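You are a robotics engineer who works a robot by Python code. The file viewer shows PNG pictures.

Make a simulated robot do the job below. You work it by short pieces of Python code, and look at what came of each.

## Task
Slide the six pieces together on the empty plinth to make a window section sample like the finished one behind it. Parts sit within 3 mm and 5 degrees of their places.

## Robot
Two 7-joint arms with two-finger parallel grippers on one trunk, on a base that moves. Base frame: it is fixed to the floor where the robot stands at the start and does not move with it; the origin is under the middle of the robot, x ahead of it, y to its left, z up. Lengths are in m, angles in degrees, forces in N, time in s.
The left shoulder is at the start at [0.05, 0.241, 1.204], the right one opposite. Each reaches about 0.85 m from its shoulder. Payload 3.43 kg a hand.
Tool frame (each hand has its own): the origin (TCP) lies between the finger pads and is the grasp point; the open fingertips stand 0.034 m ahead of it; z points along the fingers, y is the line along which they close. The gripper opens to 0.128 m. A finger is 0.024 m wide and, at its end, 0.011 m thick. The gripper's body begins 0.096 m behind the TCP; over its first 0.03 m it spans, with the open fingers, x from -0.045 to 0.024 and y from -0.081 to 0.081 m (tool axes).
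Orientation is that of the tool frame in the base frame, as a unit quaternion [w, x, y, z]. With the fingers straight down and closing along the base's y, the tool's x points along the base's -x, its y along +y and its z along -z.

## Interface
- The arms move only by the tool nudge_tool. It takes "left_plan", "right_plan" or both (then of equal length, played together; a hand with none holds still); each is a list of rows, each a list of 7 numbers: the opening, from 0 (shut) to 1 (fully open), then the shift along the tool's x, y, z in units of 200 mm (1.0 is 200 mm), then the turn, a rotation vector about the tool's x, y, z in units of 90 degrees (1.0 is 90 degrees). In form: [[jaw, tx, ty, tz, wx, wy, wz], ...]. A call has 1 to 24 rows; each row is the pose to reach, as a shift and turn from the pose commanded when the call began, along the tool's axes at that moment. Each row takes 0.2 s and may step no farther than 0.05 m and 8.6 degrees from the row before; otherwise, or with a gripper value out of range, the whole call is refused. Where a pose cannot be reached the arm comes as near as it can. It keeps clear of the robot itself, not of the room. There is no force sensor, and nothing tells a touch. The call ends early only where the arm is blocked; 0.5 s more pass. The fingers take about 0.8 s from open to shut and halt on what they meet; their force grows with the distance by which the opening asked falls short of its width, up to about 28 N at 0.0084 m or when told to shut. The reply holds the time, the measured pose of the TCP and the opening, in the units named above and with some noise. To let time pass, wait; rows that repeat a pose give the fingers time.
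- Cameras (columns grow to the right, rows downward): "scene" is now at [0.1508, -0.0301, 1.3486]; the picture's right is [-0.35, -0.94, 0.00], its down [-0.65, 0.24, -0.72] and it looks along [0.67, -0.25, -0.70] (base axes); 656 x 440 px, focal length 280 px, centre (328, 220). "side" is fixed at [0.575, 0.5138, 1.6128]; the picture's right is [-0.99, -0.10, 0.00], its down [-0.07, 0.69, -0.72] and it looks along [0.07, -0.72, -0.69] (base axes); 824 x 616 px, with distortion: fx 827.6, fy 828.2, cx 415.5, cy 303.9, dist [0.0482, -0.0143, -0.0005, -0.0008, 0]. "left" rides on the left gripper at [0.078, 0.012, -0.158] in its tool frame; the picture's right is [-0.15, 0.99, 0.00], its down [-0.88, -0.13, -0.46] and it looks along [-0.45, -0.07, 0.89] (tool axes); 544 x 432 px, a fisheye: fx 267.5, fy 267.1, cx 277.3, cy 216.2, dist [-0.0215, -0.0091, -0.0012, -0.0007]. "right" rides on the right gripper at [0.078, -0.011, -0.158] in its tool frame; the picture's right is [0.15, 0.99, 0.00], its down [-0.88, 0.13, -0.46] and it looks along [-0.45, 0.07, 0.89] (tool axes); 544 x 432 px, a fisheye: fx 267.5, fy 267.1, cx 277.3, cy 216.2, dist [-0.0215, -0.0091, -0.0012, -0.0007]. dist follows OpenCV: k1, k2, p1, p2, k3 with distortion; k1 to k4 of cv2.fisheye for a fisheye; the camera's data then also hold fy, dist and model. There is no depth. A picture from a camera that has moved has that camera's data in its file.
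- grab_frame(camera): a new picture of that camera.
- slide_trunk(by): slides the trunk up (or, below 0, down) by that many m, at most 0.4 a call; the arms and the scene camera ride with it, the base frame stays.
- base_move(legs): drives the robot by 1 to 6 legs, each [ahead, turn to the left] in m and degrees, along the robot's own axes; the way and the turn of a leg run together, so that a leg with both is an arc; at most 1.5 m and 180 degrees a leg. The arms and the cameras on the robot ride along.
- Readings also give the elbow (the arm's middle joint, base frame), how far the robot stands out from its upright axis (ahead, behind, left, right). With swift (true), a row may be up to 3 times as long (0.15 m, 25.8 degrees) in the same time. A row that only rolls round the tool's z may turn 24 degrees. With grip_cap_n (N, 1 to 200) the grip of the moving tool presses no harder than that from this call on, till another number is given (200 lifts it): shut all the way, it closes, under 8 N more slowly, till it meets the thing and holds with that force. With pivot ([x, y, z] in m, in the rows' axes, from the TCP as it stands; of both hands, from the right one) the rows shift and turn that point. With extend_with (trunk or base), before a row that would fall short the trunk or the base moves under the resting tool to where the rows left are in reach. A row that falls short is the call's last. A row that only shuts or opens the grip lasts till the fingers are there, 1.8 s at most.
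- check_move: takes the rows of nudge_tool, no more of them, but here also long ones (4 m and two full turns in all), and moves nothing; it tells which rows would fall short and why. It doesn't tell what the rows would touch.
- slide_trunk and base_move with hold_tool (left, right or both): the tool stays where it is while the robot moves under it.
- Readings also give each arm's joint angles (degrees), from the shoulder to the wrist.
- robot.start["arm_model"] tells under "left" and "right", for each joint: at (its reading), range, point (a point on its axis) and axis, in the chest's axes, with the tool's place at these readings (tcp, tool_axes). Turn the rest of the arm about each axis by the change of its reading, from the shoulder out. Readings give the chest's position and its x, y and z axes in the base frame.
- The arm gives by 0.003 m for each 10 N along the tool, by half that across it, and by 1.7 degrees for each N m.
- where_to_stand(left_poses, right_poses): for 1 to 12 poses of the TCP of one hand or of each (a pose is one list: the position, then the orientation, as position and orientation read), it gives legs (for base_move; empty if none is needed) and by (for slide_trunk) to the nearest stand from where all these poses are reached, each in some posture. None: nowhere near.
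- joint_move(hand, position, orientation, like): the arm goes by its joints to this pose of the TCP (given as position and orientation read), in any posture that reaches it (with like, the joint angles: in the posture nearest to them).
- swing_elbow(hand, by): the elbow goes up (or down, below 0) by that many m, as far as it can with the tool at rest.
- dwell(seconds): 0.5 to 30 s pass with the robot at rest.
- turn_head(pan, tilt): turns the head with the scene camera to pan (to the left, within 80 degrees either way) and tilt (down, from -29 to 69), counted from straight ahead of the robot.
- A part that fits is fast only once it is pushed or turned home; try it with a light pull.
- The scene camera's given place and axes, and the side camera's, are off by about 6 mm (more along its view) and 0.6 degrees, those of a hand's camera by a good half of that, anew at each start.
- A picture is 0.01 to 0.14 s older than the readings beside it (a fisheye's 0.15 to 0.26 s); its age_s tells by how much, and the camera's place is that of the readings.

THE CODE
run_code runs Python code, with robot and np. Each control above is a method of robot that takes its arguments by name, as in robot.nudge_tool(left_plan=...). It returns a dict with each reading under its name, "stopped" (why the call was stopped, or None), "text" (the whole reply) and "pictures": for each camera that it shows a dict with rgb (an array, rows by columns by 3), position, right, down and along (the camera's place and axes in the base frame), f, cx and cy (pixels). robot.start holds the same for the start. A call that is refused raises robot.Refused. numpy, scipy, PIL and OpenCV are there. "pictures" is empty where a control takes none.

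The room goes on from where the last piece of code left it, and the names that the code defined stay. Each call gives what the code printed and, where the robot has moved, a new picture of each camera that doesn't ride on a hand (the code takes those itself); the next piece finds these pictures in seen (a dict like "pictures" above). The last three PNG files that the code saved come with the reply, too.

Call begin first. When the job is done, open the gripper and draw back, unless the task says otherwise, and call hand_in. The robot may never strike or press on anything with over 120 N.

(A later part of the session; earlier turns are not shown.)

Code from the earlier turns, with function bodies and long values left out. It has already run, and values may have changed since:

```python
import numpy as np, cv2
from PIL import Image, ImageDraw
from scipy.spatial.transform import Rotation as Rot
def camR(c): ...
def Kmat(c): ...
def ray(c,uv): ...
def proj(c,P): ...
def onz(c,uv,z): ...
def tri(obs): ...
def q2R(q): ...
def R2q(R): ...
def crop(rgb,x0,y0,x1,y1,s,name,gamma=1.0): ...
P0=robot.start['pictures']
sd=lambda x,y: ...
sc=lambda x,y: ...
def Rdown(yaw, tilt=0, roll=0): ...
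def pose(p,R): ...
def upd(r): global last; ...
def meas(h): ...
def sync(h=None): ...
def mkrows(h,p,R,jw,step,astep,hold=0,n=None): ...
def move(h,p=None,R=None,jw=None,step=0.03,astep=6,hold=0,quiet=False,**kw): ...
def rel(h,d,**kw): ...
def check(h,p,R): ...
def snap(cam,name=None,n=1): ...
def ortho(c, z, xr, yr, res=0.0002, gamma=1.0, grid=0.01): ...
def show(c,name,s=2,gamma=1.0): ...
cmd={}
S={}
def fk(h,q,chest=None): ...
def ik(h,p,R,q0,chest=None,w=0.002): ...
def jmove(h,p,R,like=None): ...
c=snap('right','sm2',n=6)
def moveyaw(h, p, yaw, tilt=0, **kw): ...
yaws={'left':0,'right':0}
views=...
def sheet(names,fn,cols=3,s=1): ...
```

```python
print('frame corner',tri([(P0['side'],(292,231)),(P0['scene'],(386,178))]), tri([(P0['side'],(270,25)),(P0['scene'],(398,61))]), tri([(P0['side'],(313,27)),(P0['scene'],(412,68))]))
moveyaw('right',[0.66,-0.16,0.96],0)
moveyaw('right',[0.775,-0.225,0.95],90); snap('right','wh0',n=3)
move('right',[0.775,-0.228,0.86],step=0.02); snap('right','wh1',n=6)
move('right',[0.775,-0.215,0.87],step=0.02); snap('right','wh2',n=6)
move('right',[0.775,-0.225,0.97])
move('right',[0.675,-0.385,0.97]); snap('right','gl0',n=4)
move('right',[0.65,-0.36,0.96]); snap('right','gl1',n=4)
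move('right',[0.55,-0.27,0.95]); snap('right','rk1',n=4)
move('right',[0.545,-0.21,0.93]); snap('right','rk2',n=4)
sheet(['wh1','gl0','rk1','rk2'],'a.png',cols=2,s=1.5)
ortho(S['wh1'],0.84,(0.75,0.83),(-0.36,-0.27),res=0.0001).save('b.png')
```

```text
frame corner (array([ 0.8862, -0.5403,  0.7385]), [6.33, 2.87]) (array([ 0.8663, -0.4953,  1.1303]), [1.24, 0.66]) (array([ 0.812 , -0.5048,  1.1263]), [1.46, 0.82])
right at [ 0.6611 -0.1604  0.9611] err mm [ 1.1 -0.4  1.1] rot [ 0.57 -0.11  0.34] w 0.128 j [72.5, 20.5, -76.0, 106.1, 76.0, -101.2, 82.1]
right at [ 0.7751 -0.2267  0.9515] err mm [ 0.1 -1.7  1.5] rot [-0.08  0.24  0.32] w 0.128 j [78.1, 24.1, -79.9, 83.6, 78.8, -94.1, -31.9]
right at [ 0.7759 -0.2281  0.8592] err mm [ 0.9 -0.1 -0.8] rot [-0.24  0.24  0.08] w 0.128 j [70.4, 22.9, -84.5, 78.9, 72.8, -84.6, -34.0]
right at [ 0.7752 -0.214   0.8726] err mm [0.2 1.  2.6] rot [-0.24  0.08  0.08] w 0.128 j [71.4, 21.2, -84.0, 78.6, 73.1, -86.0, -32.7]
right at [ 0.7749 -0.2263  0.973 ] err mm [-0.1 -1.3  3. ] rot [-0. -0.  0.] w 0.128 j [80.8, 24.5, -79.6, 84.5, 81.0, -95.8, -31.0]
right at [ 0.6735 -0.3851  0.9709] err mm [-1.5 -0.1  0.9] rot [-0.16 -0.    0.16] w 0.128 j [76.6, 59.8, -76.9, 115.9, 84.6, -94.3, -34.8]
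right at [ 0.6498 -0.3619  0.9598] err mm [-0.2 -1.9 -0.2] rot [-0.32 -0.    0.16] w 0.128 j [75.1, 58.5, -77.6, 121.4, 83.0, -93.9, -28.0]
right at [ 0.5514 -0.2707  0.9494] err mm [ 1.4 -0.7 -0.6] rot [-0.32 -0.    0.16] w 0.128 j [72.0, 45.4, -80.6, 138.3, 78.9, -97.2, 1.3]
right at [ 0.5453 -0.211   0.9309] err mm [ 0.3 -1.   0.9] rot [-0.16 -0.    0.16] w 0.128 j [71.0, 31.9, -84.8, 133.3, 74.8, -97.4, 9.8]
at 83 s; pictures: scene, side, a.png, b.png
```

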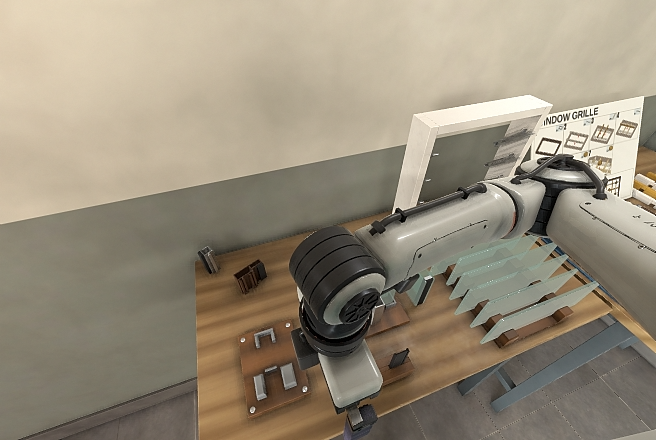

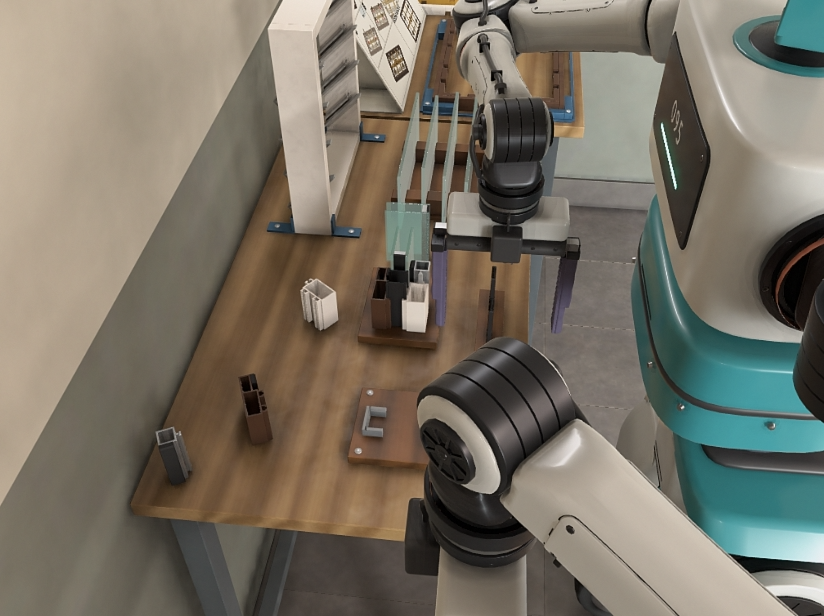

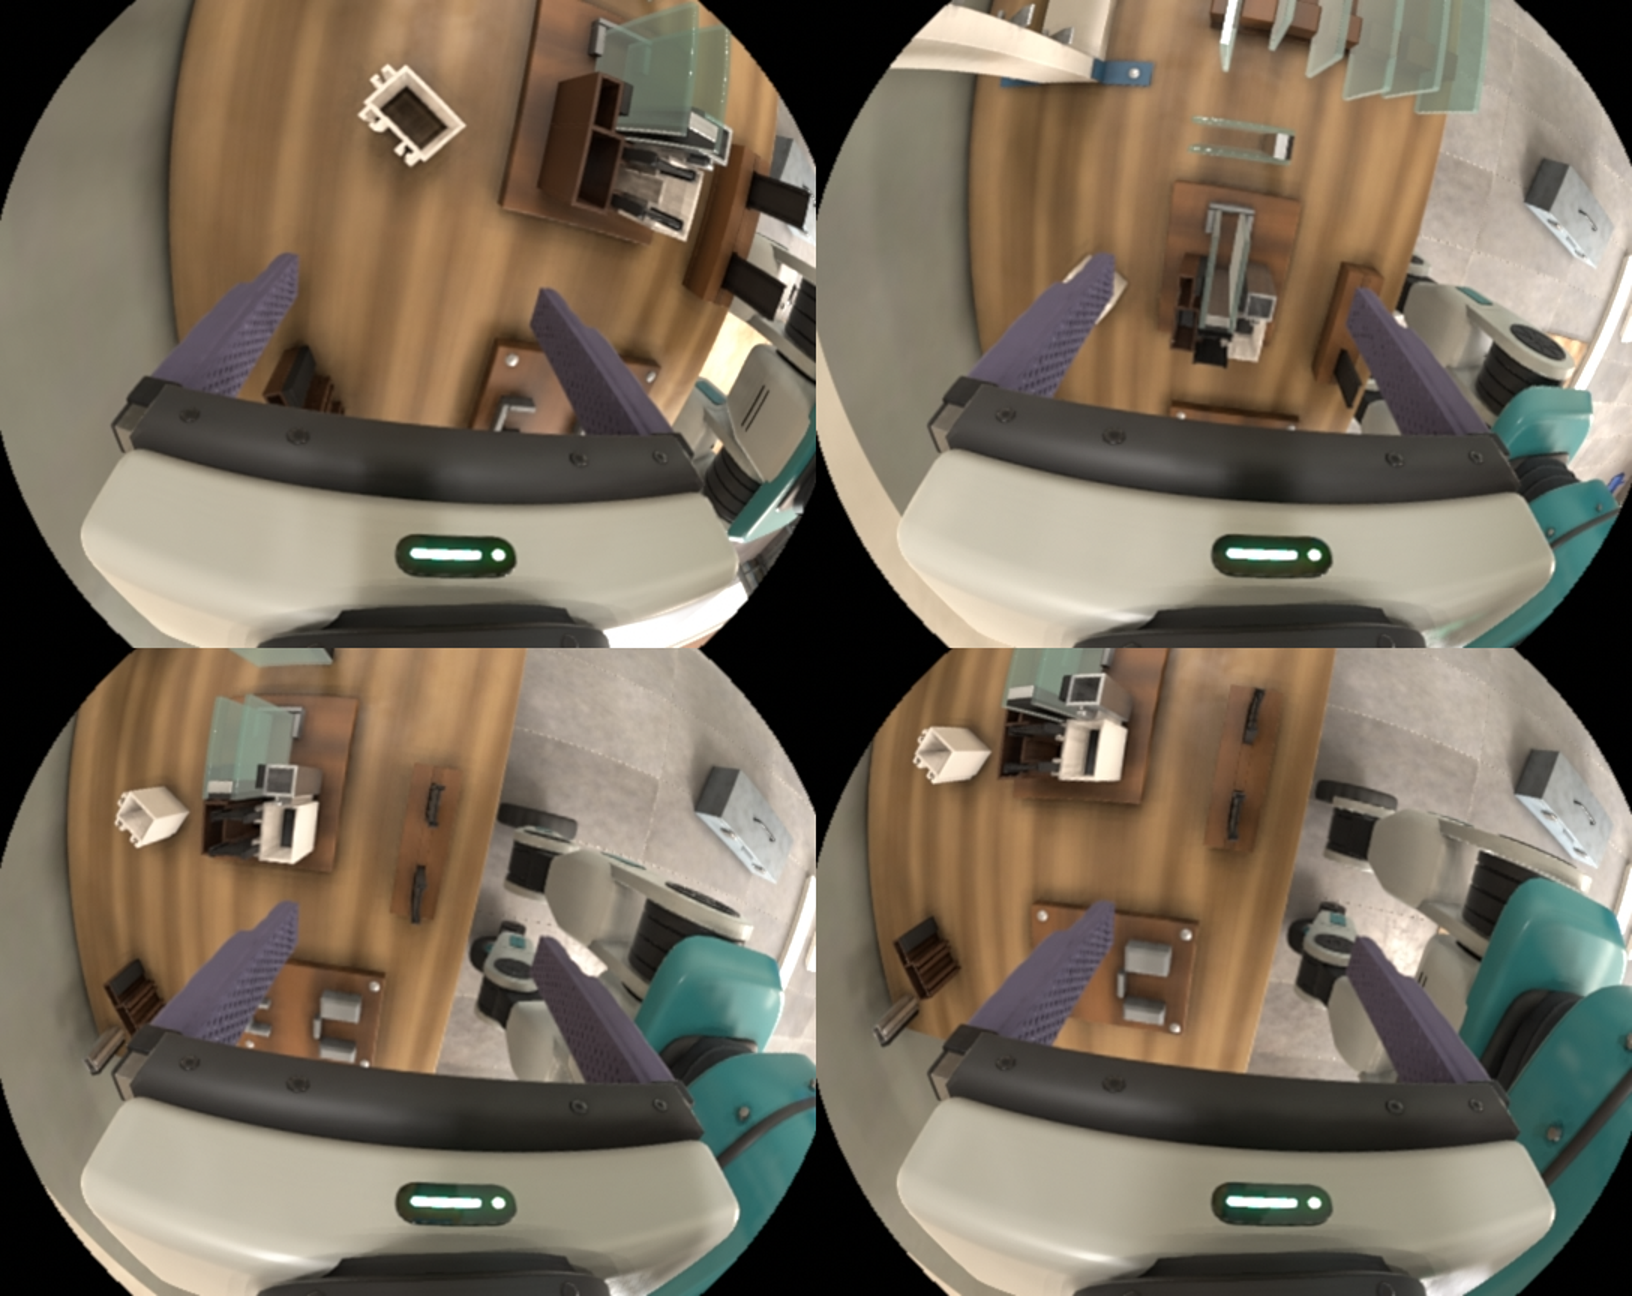

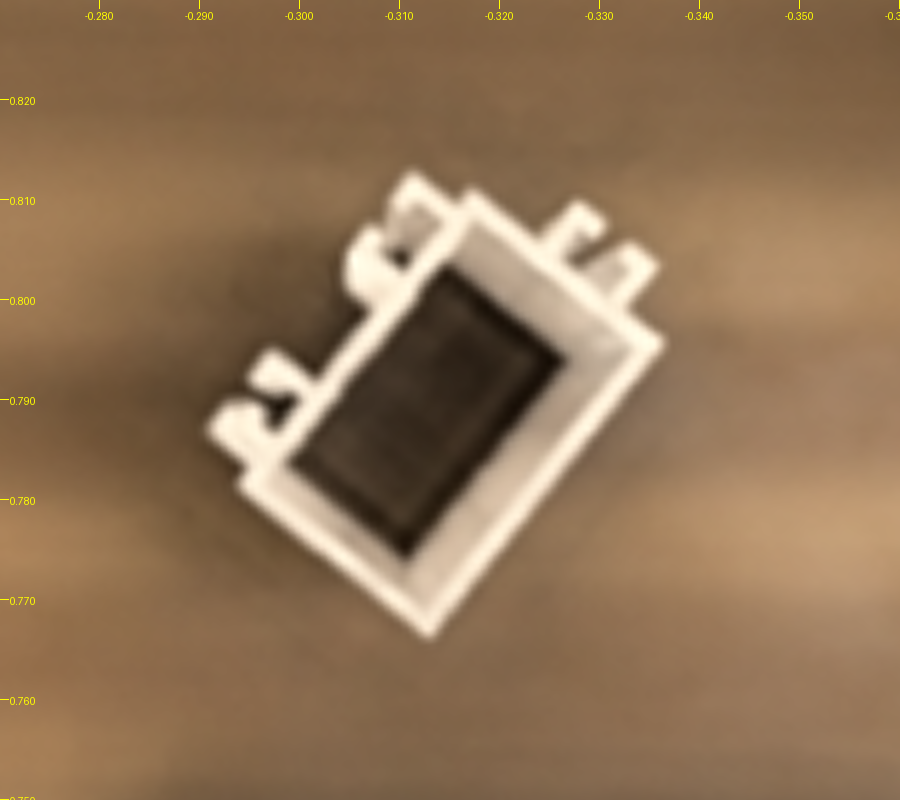

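```python
move('right',[0.55,-0.25,1.0],quiet=True); move('right',[0.56,-0.44,1.03],quiet=True)
moveyaw('left',[0.62,0.0,0.98],0)
views=[([0.66,-0.13,0.93],0,0),([0.66,-0.13,0.87],0,0),([0.66,-0.13,0.95],-35,0),([0.65,-0.11,0.93],45,0),([0.63,-0.10,0.93],90,0),([0.63,-0.10,0.87],90,0),([0.62,-0.10,0.95],135,0),([0.60,-0.125,0.93],180,0),([0.60,-0.125,0.88],180,0),([0.63,-0.14,0.93],240,0),([0.62,-0.11,0.95],135,0),([0.63,-0.14,0.94],90,-15),([0.64,-0.125,0.94],0,20)]
for i,(p,y,t) in enumerate(views):
    if cmd['left'][0][2]<0.92: move('left',[cmd['left'][0][0],cmd['left'][0][1],0.93],quiet=True)
    if not moveyaw('left',p,y,t): break
    snap('left','lc%d'%i,n=3)
sheet([n for n in S if n.startswith('lc')],'a.png',cols=4,s=0.75)
```

```text
left at [ 0.6212 -0.0006  0.9801] err mm [ 1.2 -0.6  0.1] rot [0.11 0.11 0.34] w 0.1281 j [78.3, 36.9, -78.7, 122.3, -95.6, 98.7, -95.9]
left at [ 0.6588 -0.1297  0.9302] err mm [-1.2  0.3  0.2] rot [0.11 0.11 0.34] w 0.1281 j [75.9, 11.9, -84.7, 98.0, -103.3, 94.3, -95.0]
left at [ 0.6587 -0.1315  0.8728] err mm [-1.3 -1.5  2.8] rot [0.11 0.11 0.23] w 0.1281 j [70.9, 11.5, -89.5, 94.9, -108.9, 88.3, -96.4]
left at [ 0.661  -0.1304  0.9509] err mm [ 1.  -0.4  0.9] rot [-0.11  0.03  0.2 ] w 0.1281 j [80.1, 12.1, -85.6, 98.6, -99.3, 93.5, -129.2]
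left at [ 0.651  -0.1107  0.9294] err mm [ 1.  -0.7 -0.6] rot [-0.04  0.11  0.28] w 0.1281 j [74.2, 15.5, -83.3, 102.7, -104.3, 95.6, -49.4]
left at [ 0.6285 -0.1016  0.9322] err mm [-1.5 -1.6  2.2] rot [-0.24 -0.08  0.16] w 0.1281 j [69.9, 17.3, -79.4, 108.7, -107.0, 99.8, -1.9]
left at [ 0.6311 -0.1015  0.8719] err mm [ 1.1 -1.5  1.9] rot [-0.08 -0.08  0.  ] w 0.1281 j [65.0, 17.8, -84.6, 105.5, -113.6, 93.7, -4.4]
left at [ 0.6201 -0.1015  0.9514] err mm [ 0.1 -1.5  1.4] rot [0.15 0.06 0.08] w 0.1281 j [73.9, 17.4, -80.2, 110.9, -102.8, 99.9, 45.9]
left at [ 0.6    -0.1271  0.9313] err mm [ 0.  -2.1  1.3] rot [0.11 0.11 0.11] w 0.1281 j [71.3, 12.9, -82.9, 110.2, -106.1, 98.8, 94.8]
left at [ 0.5983 -0.1259  0.883 ] err mm [-1.7 -0.9  3. ] rot [ 0.11  0.23 -0.11] w 0.1281 j [67.1, 13.4, -87.5, 107.9, -111.9, 94.0, 92.9]
left at [ 0.63   -0.1401  0.9319] err mm [ 0.  -0.1  1.9] rot [0.08 0.31 0.16] w 0.1281 j [70.8, 10.1, -80.6, 102.5, -107.2, 99.5, 149.3]
left at [ 0.6195 -0.1112  0.9519] err mm [-0.5 -1.2  1.9] rot [ 0.11 -0.04 -0.03] w 0.1281 j [78.8, 16.2, -85.6, 109.6, -99.7, 94.9, 47.3]
left at [ 0.6309 -0.1417  0.9416] err mm [ 0.9 -1.7  1.6] rot [-0.21  0.05 -0.25] w 0.1281 j [75.5, 21.9, -84.9, 111.1, -102.0, 79.4, -2.3]
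left at [ 0.6399 -0.1266  0.9418] err mm [-0.1 -1.6  1.8] rot [ 0.02 -0.28 -0.11] w 0.1281 j [90.5, 11.1, -102.1, 117.3, -114.6, 85.4, -71.0]
at 119 s; pictures: scene, side, a.png
```

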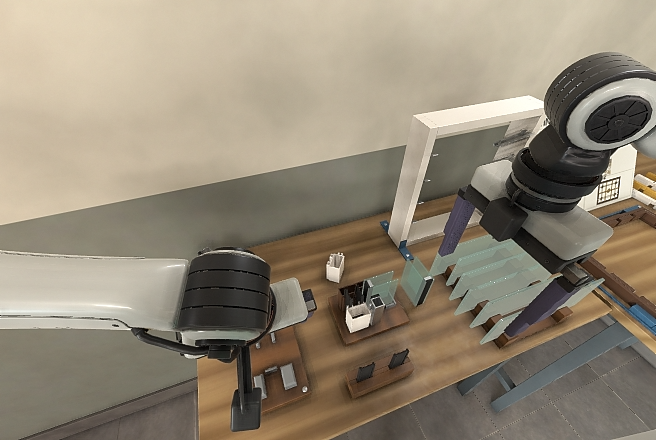

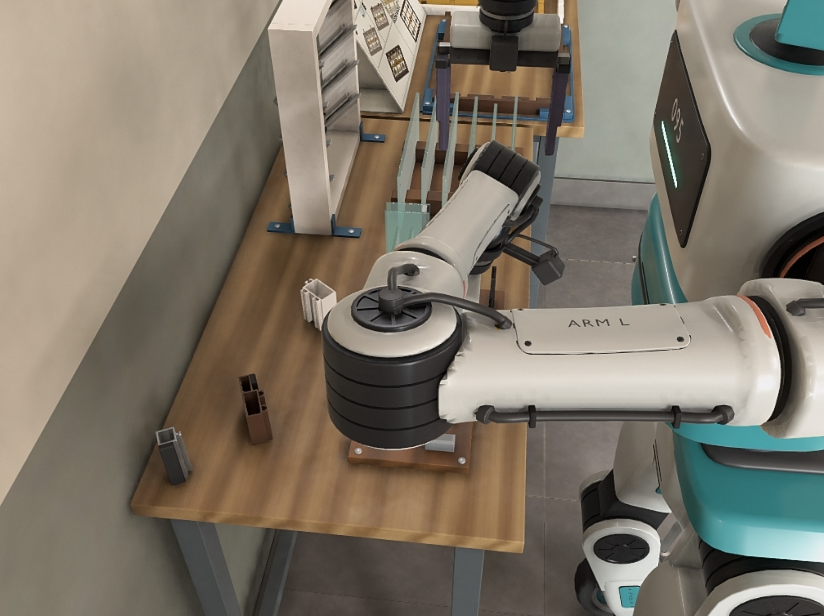

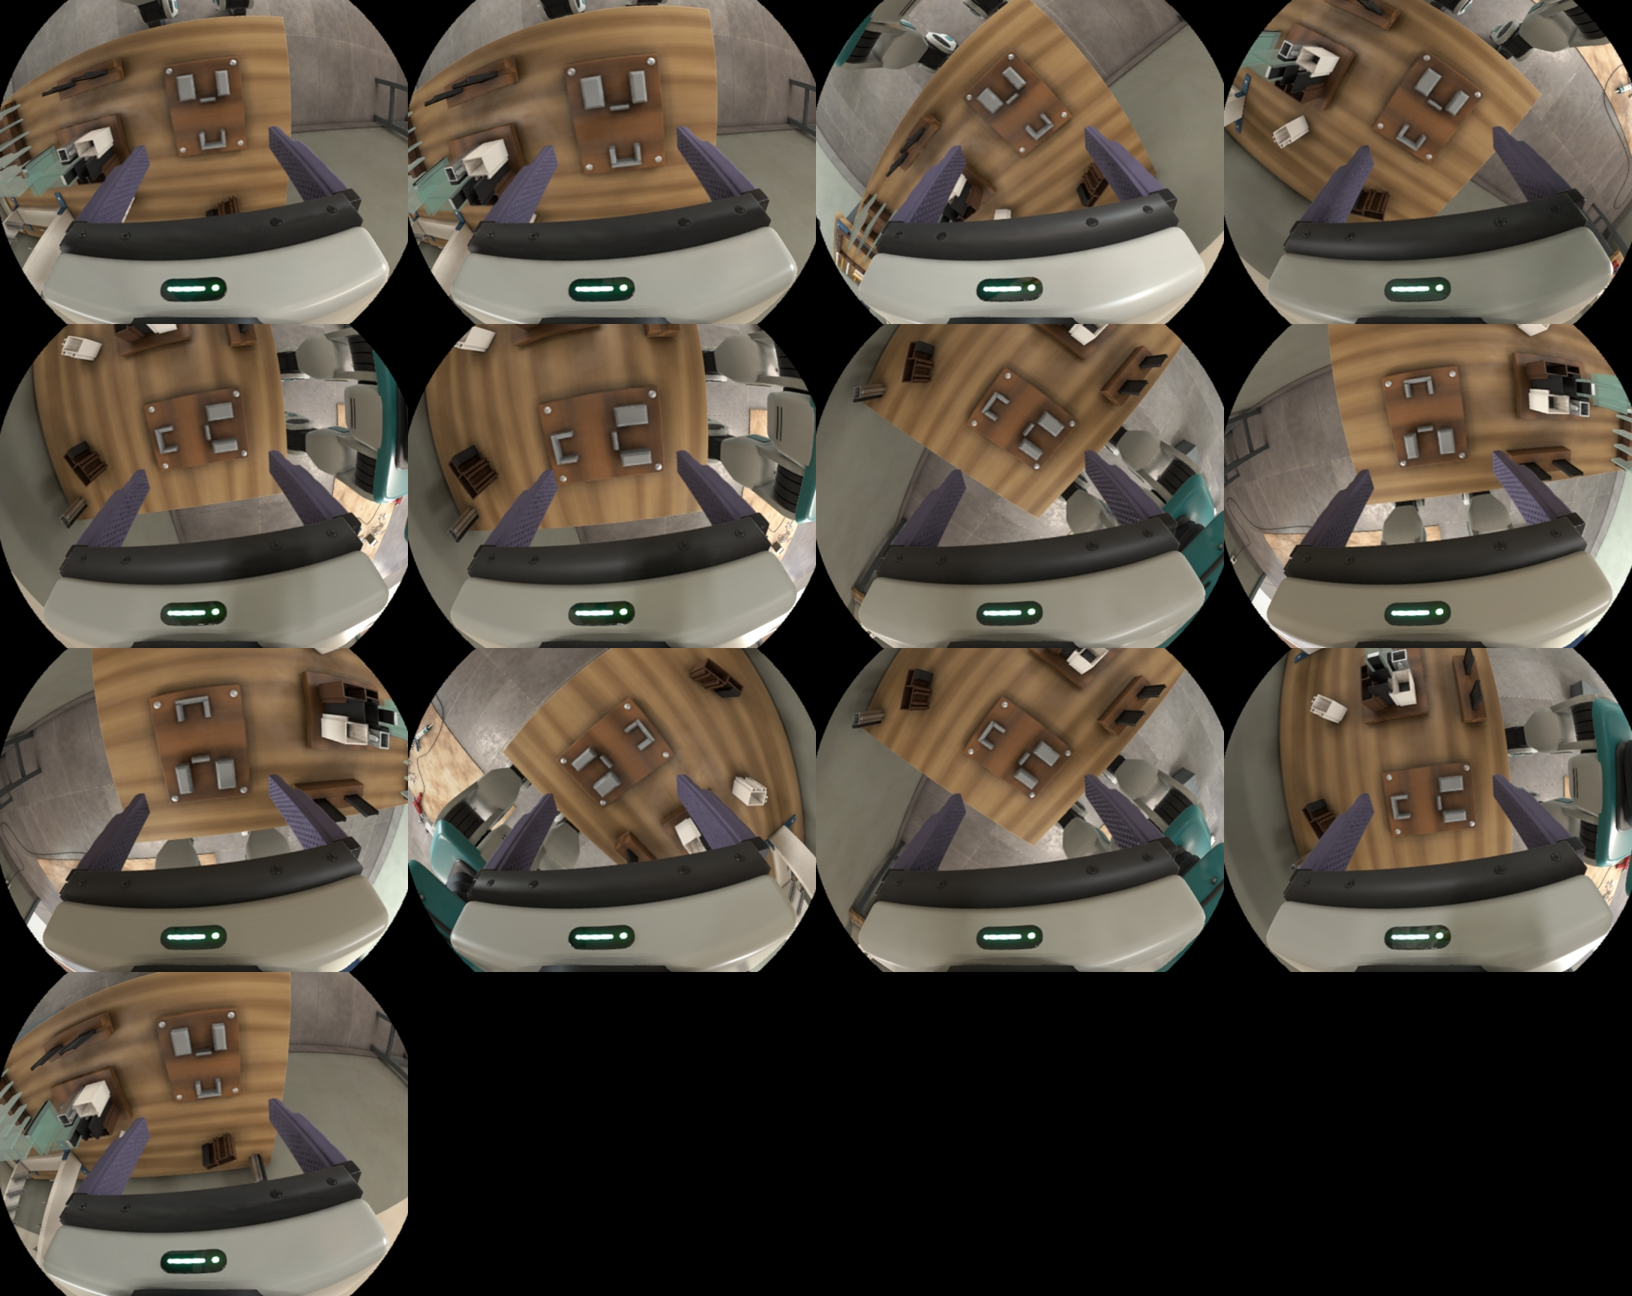

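```python
print(onz(P0['left'],[(280,238),(440,207)],0.0), onz(P0['left'],[(280,230),(440,200)],0.0))
print(onz(P0['scene'],[(140,348),(40,385),(220,322)],0.0))
moveyaw('left',[0.66,-0.10,0.96],0)
moveyaw('left',[0.755,-0.11,0.95],180); snap('left','br0',n=3)
move('left',[0.755,-0.11,0.86],step=0.02); snap('left','br1',n=6)
move('left',[0.765,-0.10,0.86],step=0.02); snap('left','br2',n=6)
move('left',[0.765,-0.10,0.94]); 
move('left',[0.78,-0.03,0.94]); snap('left','gr0',n=3)
sheet(['br0','br1','br2','gr0'],'a.png',cols=2,s=1.5)
ortho(S['br1'],0.84,(0.79,0.89),(-0.17,-0.07),res=0.0001,gamma=0.55).save('b.png')
```

```text
[[ 1.0173 -0.0115  0.    ]
 [ 0.9655  0.9142  0.    ]] [[ 0.9694 -0.0046  0.    ]
 [ 0.9209  0.9079  0.    ]]
[[0.9515 0.6141 0.    ]
 [0.9299 1.0012 0.    ]
 [0.9522 0.2504 0.    ]]
left at [ 0.6593 -0.1015  0.9623] err mm [-0.7 -1.5  2.3] rot [-0.34 -0.11 -0.11] w 0.1281 j [89.8, 17.7, -94.4, 103.4, -91.3, 85.4, -94.6]
left at [ 0.7554 -0.1107  0.9533] err mm [ 0.4 -0.7  3.3] rot [-0.23  0.23 -0.11] w 0.1281 j [87.7, 10.6, -93.1, 78.2, -91.2, 85.9, 67.4]
left at [ 0.7534 -0.1112  0.862 ] err mm [-1.6 -1.2  2. ] rot [-0.23  0.23 -0.23] w 0.1281 j [79.3, 8.7, -98.0, 73.5, -97.3, 77.8, 65.8]
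left at [ 0.7657 -0.1003  0.8613] err mm [ 0.7 -0.3  1.3] rot [-0.34  0.23 -0.23] w 0.1281 j [79.4, 9.7, -97.7, 71.9, -96.9, 77.6, 63.2]
left at [ 0.7649 -0.1022  0.9431] err mm [-0.1 -2.2  3.1] rot [-0.23  0.11 -0.11] w 0.1281 j [86.6, 11.4, -93.4, 76.8, -92.1, 85.1, 65.1]
left at [ 0.7787 -0.0313  0.9422] err mm [-1.3 -1.3  2.2] rot [-0.34  0.23  0.11] w 0.1281 j [86.6, 21.6, -93.4, 80.8, -92.2, 84.8, 59.3]
at 131 s; pictures: scene, side, a.png, b.png
```

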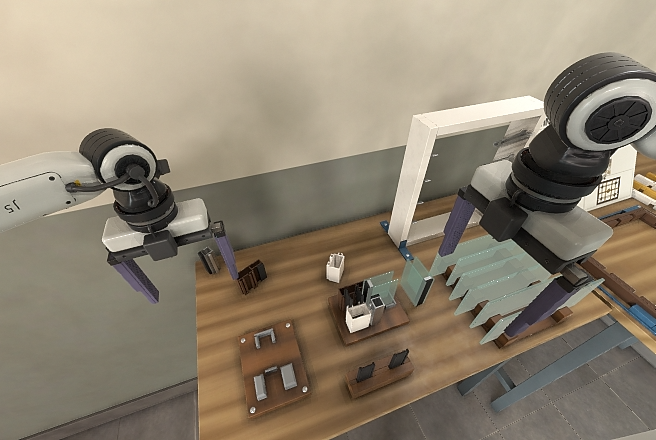

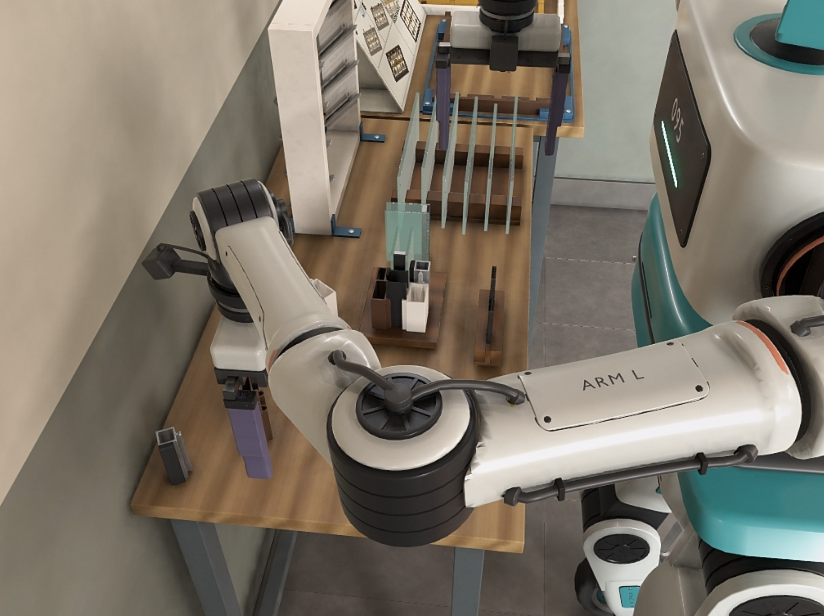

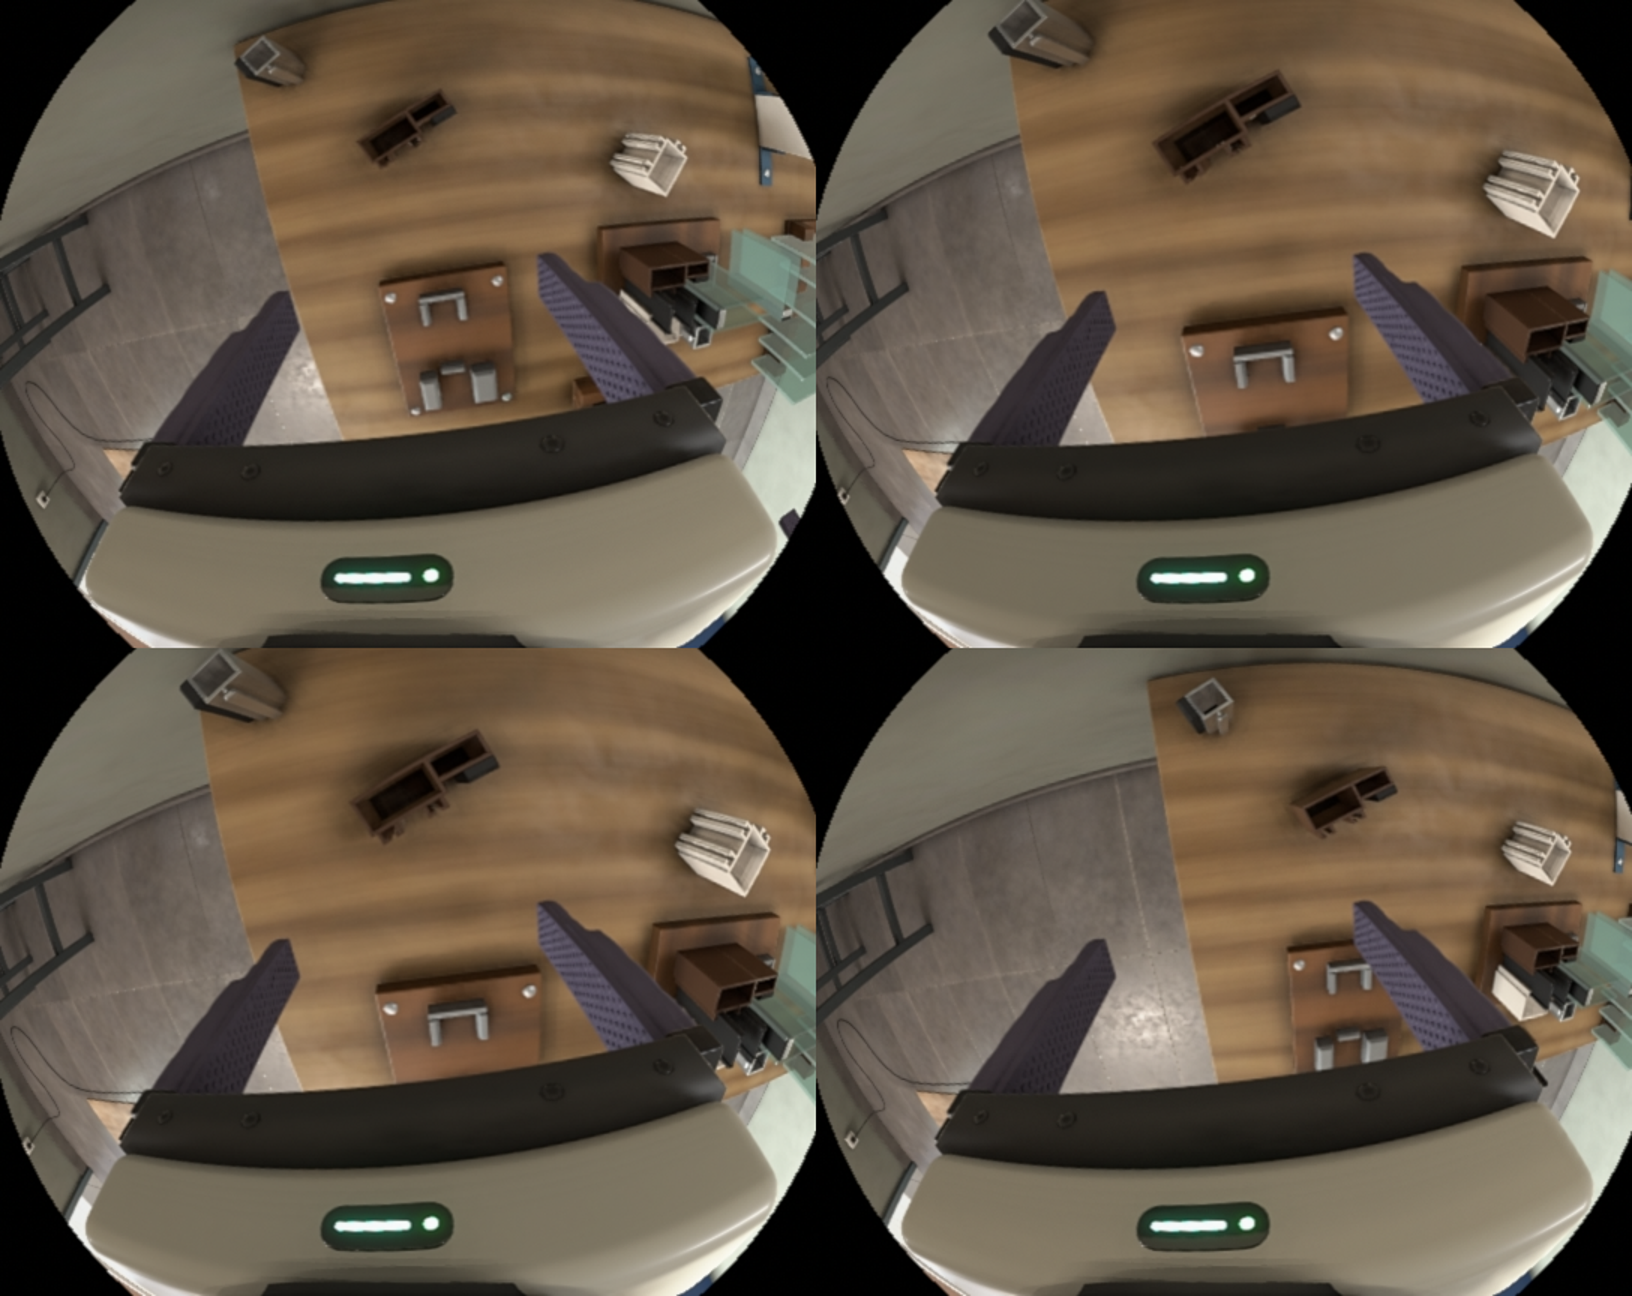

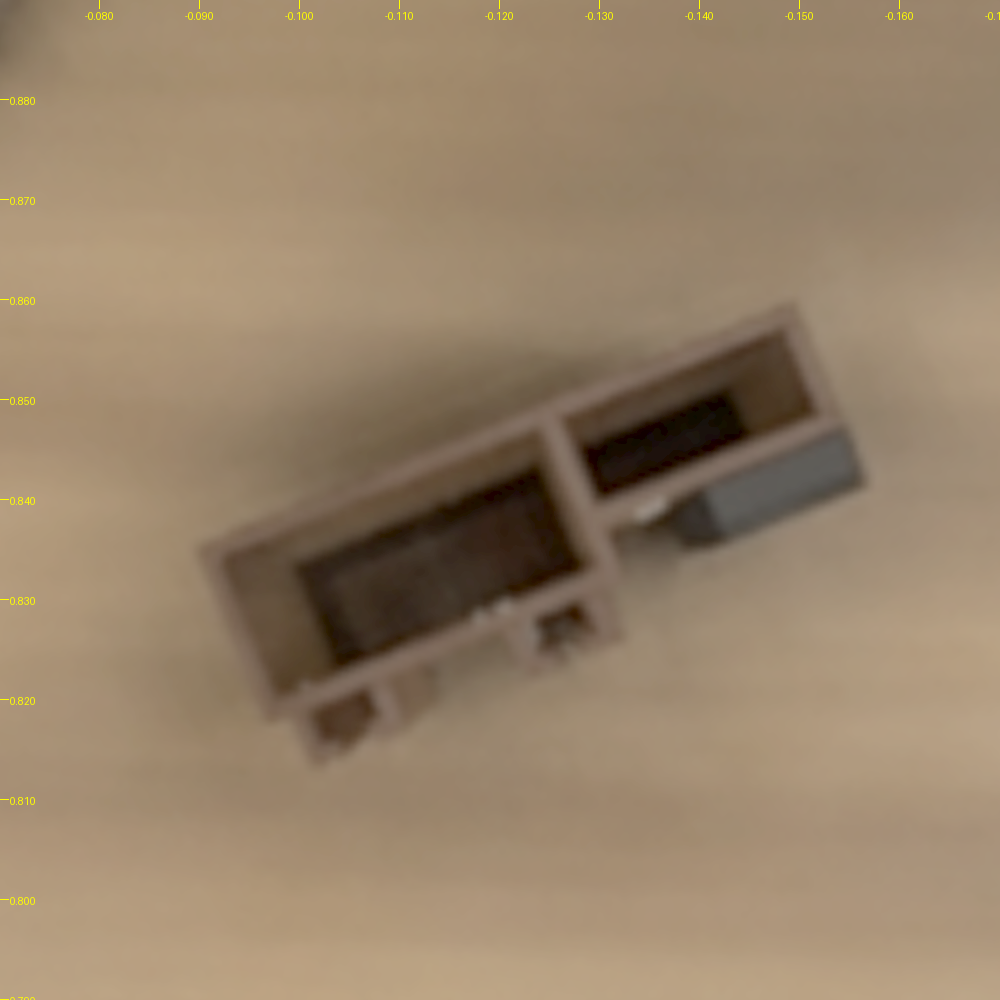

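```python
open('lib4.py','w').write('''
from scipy.ndimage import map_coordinates, gaussian_filter, gaussian_filter1d
def T(p,R):
    M=np.eye(4); M[:3,:3]=R; M[:3,3]=p; return M
def Tv(v): return T(v[:3],Rot.from_rotvec(v[3:6]).as_matrix())
def vT(M): return np.r_[M[:3,3],Rot.from_matrix(M[:3,:3]).as_rotvec()]
def camT(c): return T(c['position'],camR(c).T)
def withT(c,M):
    d=dict(c); d['position']=M[:3,3].copy(); d['right'],d['down'],d['along']=M[:3,0].copy(),M[:3,1].copy(),M[:3,2].copy(); return d
inv=np.linalg.inv
def projT(c,M,P):
    q=(np.asarray(P,float).reshape(-1,3)-M[:3,3])@M[:3,:3]
    r=np.hypot(q[:,0],q[:,1]); th=np.arctan2(r,q[:,2]); k=c['dist']; t2=th*th
    s=th*(1+t2*(k[0]+t2*(k[1]+t2*(k[2]+t2*k[3]))))/np.maximum(r,1e-12)
    return np.c_[c['f']*q[:,0]*s+c['cx'],c['fy']*q[:,1]*s+c['cy']]
def find_screw(c,P,rad=0.009):
    # blob of low saturation round P, in a patch rectified to the plane
    res=0.0002; g=np.arange(-rad,rad+1e-9,res); X,Y=np.meshgrid(g,g,indexing='ij'); P=np.array(P,float); M=camT(c)
    for it in range(4):
        uv=projT(c,M,np.c_[X.ravel()+P[0],Y.ravel()+P[1],np.full(X.size,P[2])]).astype(np.float32).reshape(X.shape+(2,))
        if uv.min()<2 or uv[...,0].max()>541 or uv[...,1].max()>330: return None
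        a=cv2.remap(c['rgb'],uv[...,0],uv[...,1],cv2.INTER_LINEAR).astype(float)
        b=a[...,2]; rr=np.hypot(X,Y)
        bg=np.median(b[rr>rad*0.8]); fg=np.percentile(b[rr<rad*0.9],85)
        if fg-bg<35: return None
        w=np.clip((b-bg-0.2*(fg-bg))/(0.35*(fg-bg)),0,1)*(rr<(rad if it<2 else 0.0065))
        P[:2]+=[(w*X).sum()/w.sum(),(w*Y).sum()/w.sum()]
    area=w.sum()*res*res*1e6
    ring=a[(rr>0.0058)&(rr<0.007)]
    if not 45<area<100 or np.mean(ring[:,2]>ring[:,0]*0.9)>0.05: return None
    return projT(c,M,P)[0],area
''')
exec(open('lib4.py').read())
# nominal mounts
X0={}
for h in('left','right'):
    L=[vT(inv(T(*c['tool'][h]))@camT(c)) for n,c in S.items() if c['cam']==h]
    L=np.array(L); print(h,L.mean(0),L.std(0)); X0[h]=Tv(L.mean(0))
    L=np.array([vT(inv(T(*c['cmd'][h]))@camT(c)) for n,c in S.items() if c['cam']==h and n[:2] in('lc','rc')]); print(' vs cmd',L.mean(0),L.std(0))
SC=np.array([[0.6998,-0.0857,0.803],[0.6987,-0.1747,0.803],[0.5779,-0.1727,0.803],[0.5791,-0.0838,0.803]])
obs={}
for n,c in S.items():
    o=[find_screw(c,p) for p in SC]; obs[n]=o
    print(n,[None if x is None else (np.round(1000*(onz(c,x[0],0.803)[0][:2]-p[:2]),1).tolist(),round(x[1])) for x,p in zip(o,SC)])
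```

```text
left [ 0.0776  0.0114 -0.1583 -0.3499 -0.405   1.6823] [0.0012 0.0014 0.0008 0.0018 0.0014 0.0011]
 vs cmd [ 0.078   0.0111 -0.1599 -0.35   -0.4055  1.6809] [0.0017 0.0016 0.0006 0.0023 0.0032 0.0024]
right [ 0.0777 -0.0112 -0.1579 -0.3898 -0.3366  1.3956] [0.001  0.0009 0.0007 0.0017 0.0017 0.001 ]
 vs cmd [ 0.0769 -0.0113 -0.159  -0.3898 -0.3373  1.3945] [0.0011 0.001  0.0008 0.0019 0.0014 0.0023]
pl0 [([2.2, 2.7], 78), ([2.0, 1.2], 79), ([0.3, 1.5], 72), ([0.3, 2.8], 69)]
pl1 [([-0.0, 0.3], 73), ([-0.0, 0.1], 72), ([-0.1, 0.2], 66), ([-0.1, 0.3], 64)]
sm0 [([-1.7, -2.3], 79), ([-1.5, -1.8], 77), ([-1.1, -1.5], 74), ([-1.4, -1.8], 63)]
sm1 [([1.5, -6.3], 76), ([1.4, -4.9], 75), ([3.7, -4.3], 72), ([3.4, -6.0], 59)]
sm2 [None, ([1.6, -6.4], 68), None, None]
sm3 [([-1.3, -4.8], 81), ([-1.0, -4.3], 77), ([-0.7, -3.8], 74), ([-1.1, -4.2], 61)]
sm4 [([-0.4, -3.3], 77), ([-0.8, -2.3], 74), ([0.2, -1.5], 71), ([0.1, -2.4], 59)]
sm5 [([0.7, -4.0], 73), ([0.7, -2.7], 73), ([2.1, -2.4], 70), ([1.9, -3.4], 58)]
sm6 [([0.7, -5.7], 73), ([0.6, -3.7], 70), ([3.3, -3.3], 68), ([3.4, -5.5], 60)]
sm7 [([-4.4, -5.4], 87), None, ([-4.0, -4.2], 75), ([-4.1, -4.6], 67)]
sm8 [None, None, ([-5.5, -2.9], 77), ([-5.7, -3.5], 67)]
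rk0 [None, ([-4.4, -2.4], 77), ([-2.8, -2.0], 74), ([-2.9, -3.3], 66)]
rc0 [([0.3, 3.4], 77), ([-0.1, 3.8], 76), ([0.5, 4.4], 71), ([0.6, 4.0], 68)]
rc1 [([-3.5, 3.6], 71), ([-3.6, 4.7], 73), ([-2.0, 4.9], 65), ([-2.0, 3.9], 64)]
rc2 [([1.2, 2.7], 77), ([-3.4, 2.4], 78), None, None]
rc3 [([-4.1, 2.3], 77), ([-1.1, 3.2], 74), ([0.0, -1.0], 69), ([-3.2, -1.8], 68)]
rc4 [([-1.6, 4.1], 75), ([1.3, 4.6], 72), ([2.2, 0.5], 70), ([-1.0, -0.1], 67)]
rc5 [None, ([-1.2, 3.9], 66), ([1.0, 4.1], 66), ([0.9, 2.6], 60)]
rc6 [([0.2, 4.8], 73), ([0.3, 4.9], 70), ([1.0, 4.6], 73), ([0.4, 4.5], 68)]
rc7 [([-0.3, 4.5], 69), ([-0.1, 4.7], 69), ([0.7, 4.4], 73), ([-0.4, 4.5], 66)]
rc8 [([-0.3, 3.0], 66), ([-0.7, 4.5], 64), ([1.6, 4.8], 69), ([1.3, 3.6], 65)]
rc9 [([-1.5, 3.1], 76), ([-2.4, 2.9], 72), ([-2.5, 3.8], 72), ([-1.9, 3.9], 67)]
rc10 [([-1.9, 2.9], 86), ([-2.5, 2.1], 73), ([-2.7, 2.1], 73), ([-3.0, 3.1], 61)]
rc11 [([-2.2, 0.8], 77), ([-3.9, 1.3], 81), ([-2.9, 4.0], 69), ([-1.3, 3.7], 68)]
wh0 [None, None, None, None]
wh1 [None, None, None, None]
wh2 [None, ([4.0, 3.5], 68), ([4.6, 3.7], 70), None]
gl0 [None, ([0.1, -7.4], 91), None, None]
gl1 [None, ([-4.0, -5.5], 89), ([-2.9, -6.1], 86), None]
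rk1 [([-3.8, -2.5], 92), None, ([-4.2, -2.9], 81), ([-3.9, -3.0], 86)]
rk2 [None, ([-3.2, 2.7], 80), ([-3.2, 2.2], 75), ([-3.2, 2.0], 71)]
lc0 [([1.6, -1.1], 77), ([1.7, -2.8], 77), ([-0.6, -2.7], 70), ([-0.7, -1.0], 68)]
lc1 [([-0.1, 3.4], 73), ([-0.0, 2.5], 74), ([-0.8, 2.7], 69), ([-1.0, 3.3], 64)]
lc2 [([0.8, 2.5], 77), ([0.9, 0.8], 76), ([-1.0, 0.7], 74), ([-1.1, 2.2], 69)]
lc3 [([0.1, 3.8], 78), ([3.5, 2.8], 77), ([2.4, -1.8], 70), ([-1.3, -1.2], 68)]
lc4 [([1.1, 5.7], 77), ([4.5, 4.4], 73), ([2.8, -0.4], 71), ([-0.9, 1.1], 69)]
lc5 [([0.4, -0.4], 72), ([0.2, -0.4], 68), ([0.4, -0.5], 66), ([0.2, -0.5], 64)]
lc6 [([2.4, 4.5], 76), ([3.4, 2.8], 72), ([1.3, 1.0], 75), ([-0.1, 3.1], 71)]
lc7 [([0.2, 7.1], 73), ([1.0, 6.1], 69), ([-0.4, 4.8], 73), ([-1.5, 6.3], 68)]
lc8 [([1.6, 3.8], 69), ([1.6, 3.6], 66), ([1.2, 3.2], 70), ([0.9, 4.1], 65)]
lc9 [None, None, ([0.8, 2.3], 75), ([-2.8, 3.9], 70)]
lc10 [([3.9, 3.9], 76), ([3.4, 2.4], 72), ([1.5, 2.8], 76), ([1.5, 5.0], 69)]
lc11 [([2.1, 1.3], 78), ([1.3, -0.2], 76), ([-0.9, 0.7], 74), ([-0.5, 2.6], 70)]
lc12 [([1.5, 1.3], 83), ([0.2, -0.3], 82), ([-1.9, 1.2], 70), ([-1.0, 2.5], 69)]
br0 [([3.7, 1.8], 80), ([7.4, -0.0], 77), ([4.4, -5.2], 83), ([0.3, -2.7], 71)]
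br1 [([6.6, 2.8], 68), ([6.5, 2.8], 69), None, None]
br2 [None, None, None, None]
gr0 [None, None, None, None]
at 131 s; pictures: none, as the robot has not moved
```

```python
_snap=snap
def snap(cam,name=None,n=3,rest=0.6):
    if rest: upd(robot.dwell(seconds=rest))
    c=_snap(cam,name,n); c['rested']=True; c['q']=list(last[cam+'_joint angles']) if cam in('left','right') else None
    c['chest']=(np.array(last['chest position']),np.array(last['chest axes']).T)
    return c
snap('left','gr1')
moveyaw('left',[0.80,-0.03,0.93],180); snap('left','gr2',n=5)
moveyaw('left',[0.755,-0.11,0.95],180); snap('left','br3')
views=[([0.60,-0.125,0.93],180,0),([0.60,-0.125,0.87],180,0),([0.63,-0.14,0.93],240,0),([0.62,-0.10,0.95],135,0),([0.63,-0.10,0.93],90,0),([0.63,-0.11,0.86],90,0),([0.63,-0.14,0.94],90,-15),([0.65,-0.11,0.93],45,0),([0.66,-0.13,0.93],0,0),([0.66,-0.13,0.86],0,0),([0.66,-0.13,0.95],-35,0),([0.64,-0.125,0.94],0,20),([0.66,-0.12,1.0],0,0)]
for i,(p,y,t) in enumerate(views):
    if cmd['left'][0][2]<0.92: move('left',[cmd['left'][0][0],cmd['left'][0][1],0.93],quiet=True)
    if not moveyaw('left',p,y,t,quiet=True): break
    snap('left','ld%d'%i)
moveyaw('left',[0.56,0.2,1.05],0,quiet=True)
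moveyaw('right',[0.58,-0.25,1.0],90,quiet=True)
views=[([0.63,-0.10,0.93],90,0),([0.63,-0.11,0.86],90,0),([0.63,-0.15,0.94],90,20),([0.62,-0.10,0.95],135,0),([0.60,-0.125,0.93],180,0),([0.60,-0.125,0.87],180,0),([0.63,-0.14,0.94],225,0),([0.63,-0.12,1.0],110,0),([0.65,-0.11,0.93],45,0),([0.66,-0.13,0.93],0,0),([0.66,-0.13,0.86],0,0),([0.66,-0.13,0.95],-35,0),([0.64,-0.125,0.94],0,20),([0.72,-0.27,0.97],0,0),([0.62,-0.28,0.96],0,0)]
for i,(p,y,t) in enumerate(views):
    if cmd['right'][0][2]<0.92: move('right',[cmd['right'][0][0],cmd['right'][0][1],0.93],quiet=True)
    if not moveyaw('right',p,y,t,quiet=True): break
    snap('right','rd%d'%i)
for n,c in S.items():
    if c.get('rested'):
        o=[find_screw(c,p) for p in SC]; obs[n]=o
        print(n,[None if x is None else (np.round(1000*(onz(c,x[0],0.803)[0][:2]-p[:2]),1).tolist(),round(x[1])) for x,p in zip(o,SC)])
```

```text
left at [ 0.8005 -0.031   0.9311] err mm [ 0.5 -1.   1.1] rot [-0.23  0.23  0.11] w 0.1281 j [85.6, 18.8, -93.5, 73.8, -92.3, 84.1, 55.1]
left at [ 0.7552 -0.1107  0.9514] err mm [ 0.2 -0.7  1.4] rot [ 0.11 -0.    0.23] w 0.1281 j [87.4, 10.4, -92.9, 77.9, -91.7, 86.1, 67.6]
gr1 [None, None, None, None]
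gr2 [None, None, None, None]
br3 [None, ([5.7, 4.5], 77), ([2.8, 4.4], 84), ([2.2, 6.8], 68)]
ld0 [([2.6, 6.1], 73), ([2.4, 4.6], 70), ([0.4, 4.8], 75), ([0.4, 6.8], 68)]
ld1 [([2.1, 5.6], 69), ([2.0, 4.7], 67), ([0.5, 4.5], 70), ([0.2, 6.1], 66)]
ld2 [([0.4, 6.1], 70), ([0.3, 5.0], 73), ([-1.4, 4.9], 75), ([-1.5, 6.4], 68)]
ld3 [([3.7, 4.1], 77), ([3.7, 2.6], 72), ([1.8, 2.1], 76), ([1.3, 4.2], 69)]
ld4 [([2.2, 2.6], 78), ([1.8, 0.9], 74), ([-0.3, 0.8], 71), ([-0.6, 2.8], 69)]
ld5 [([3.1, 2.6], 74), ([2.6, 0.9], 70), ([0.7, 0.9], 68), ([0.4, 2.7], 67)]
ld6 [([3.7, 2.6], 80), ([3.2, 0.9], 79), ([1.0, 0.7], 75), ([0.8, 2.8], 73)]
ld7 [([1.1, 1.9], 81), ([0.8, 0.2], 77), ([-1.3, 0.2], 70), ([-1.4, 1.8], 69)]
ld8 [([-0.4, 1.7], 77), ([-0.4, 0.1], 78), ([-2.2, 0.3], 72), ([-2.3, 1.7], 67)]
ld9 [([-0.9, 2.9], 74), ([-1.0, 1.4], 75), ([-2.6, 1.5], 68), ([-2.7, 2.9], 65)]
ld10 [([-1.9, 3.9], 76), ([-2.1, 2.3], 80), ([-3.9, 2.2], 73), ([-3.9, 3.9], 70)]
ld11 [([-0.5, 2.2], 81), ([-0.4, 0.7], 81), ([-2.4, 0.8], 70), ([-2.4, 2.4], 70)]
ld12 [([0.8, 2.7], 82), ([0.9, 0.6], 81), ([-1.6, 0.8], 76), ([-1.7, 2.8], 72)]
rd0 [([1.6, 1.7], 76), ([1.3, 2.1], 72), ([2.0, 2.2], 71), ([1.9, 1.8], 67)]
rd1 [None, ([-1.6, 0.9], 65), ([0.5, 0.9], 66), ([0.4, -0.3], 59)]
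rd2 [([-0.5, -0.7], 83), ([-0.9, -0.5], 72), ([-0.4, -0.7], 72), ([-0.6, -0.7], 64)]
rd3 [([1.1, 3.6], 75), ([0.8, 3.4], 72), ([1.2, 3.7], 74), ([1.0, 3.8], 68)]
rd4 [([-0.3, 4.5], 71), ([-0.6, 4.9], 70), ([0.3, 5.1], 76), ([-0.2, 5.1], 67)]
rd5 [([-0.5, 2.8], 66), ([-1.0, 4.1], 65), ([1.0, 4.5], 70), ([0.7, 3.7], 66)]
rd6 [([0.7, 5.6], 69), ([0.1, 6.5], 70), ([0.9, 6.4], 74), ([0.8, 6.2], 68)]
rd7 [([0.3, 1.6], 78), ([-0.2, 1.5], 74), ([0.1, 1.6], 78), ([0.2, 1.9], 69)]
rd8 [([-2.0, 1.1], 78), ([-2.1, 1.8], 74), ([-1.5, 1.7], 69), ([-1.7, 1.3], 67)]
rd9 [([-3.8, 1.2], 77), ([-3.9, 2.0], 75), ([-3.0, 2.3], 69), ([-2.9, 1.9], 67)]
rd10 [([-3.3, 2.5], 71), ([-3.3, 3.7], 71), ([-1.7, 3.9], 65), ([-1.7, 3.0], 65)]
rd11 [([-2.8, 3.6], 76), ([-2.8, 4.2], 76), ([-1.9, 4.1], 74), ([-1.8, 4.0], 68)]
rd12 [([-6.7, 1.5], 79), ([-6.8, 2.3], 78), ([-5.4, 3.0], 68), ([-5.2, 2.5], 67)]
rd13 [([-1.1, -1.7], 82), ([-1.2, -1.6], 78), ([-1.3, -1.0], 76), ([-1.5, -0.9], 64)]
rd14 [None, ([-4.1, -1.6], 84), ([-3.4, -1.3], 76), ([-3.7, -1.4], 67)]
at 212 s; pictures: scene, side
```

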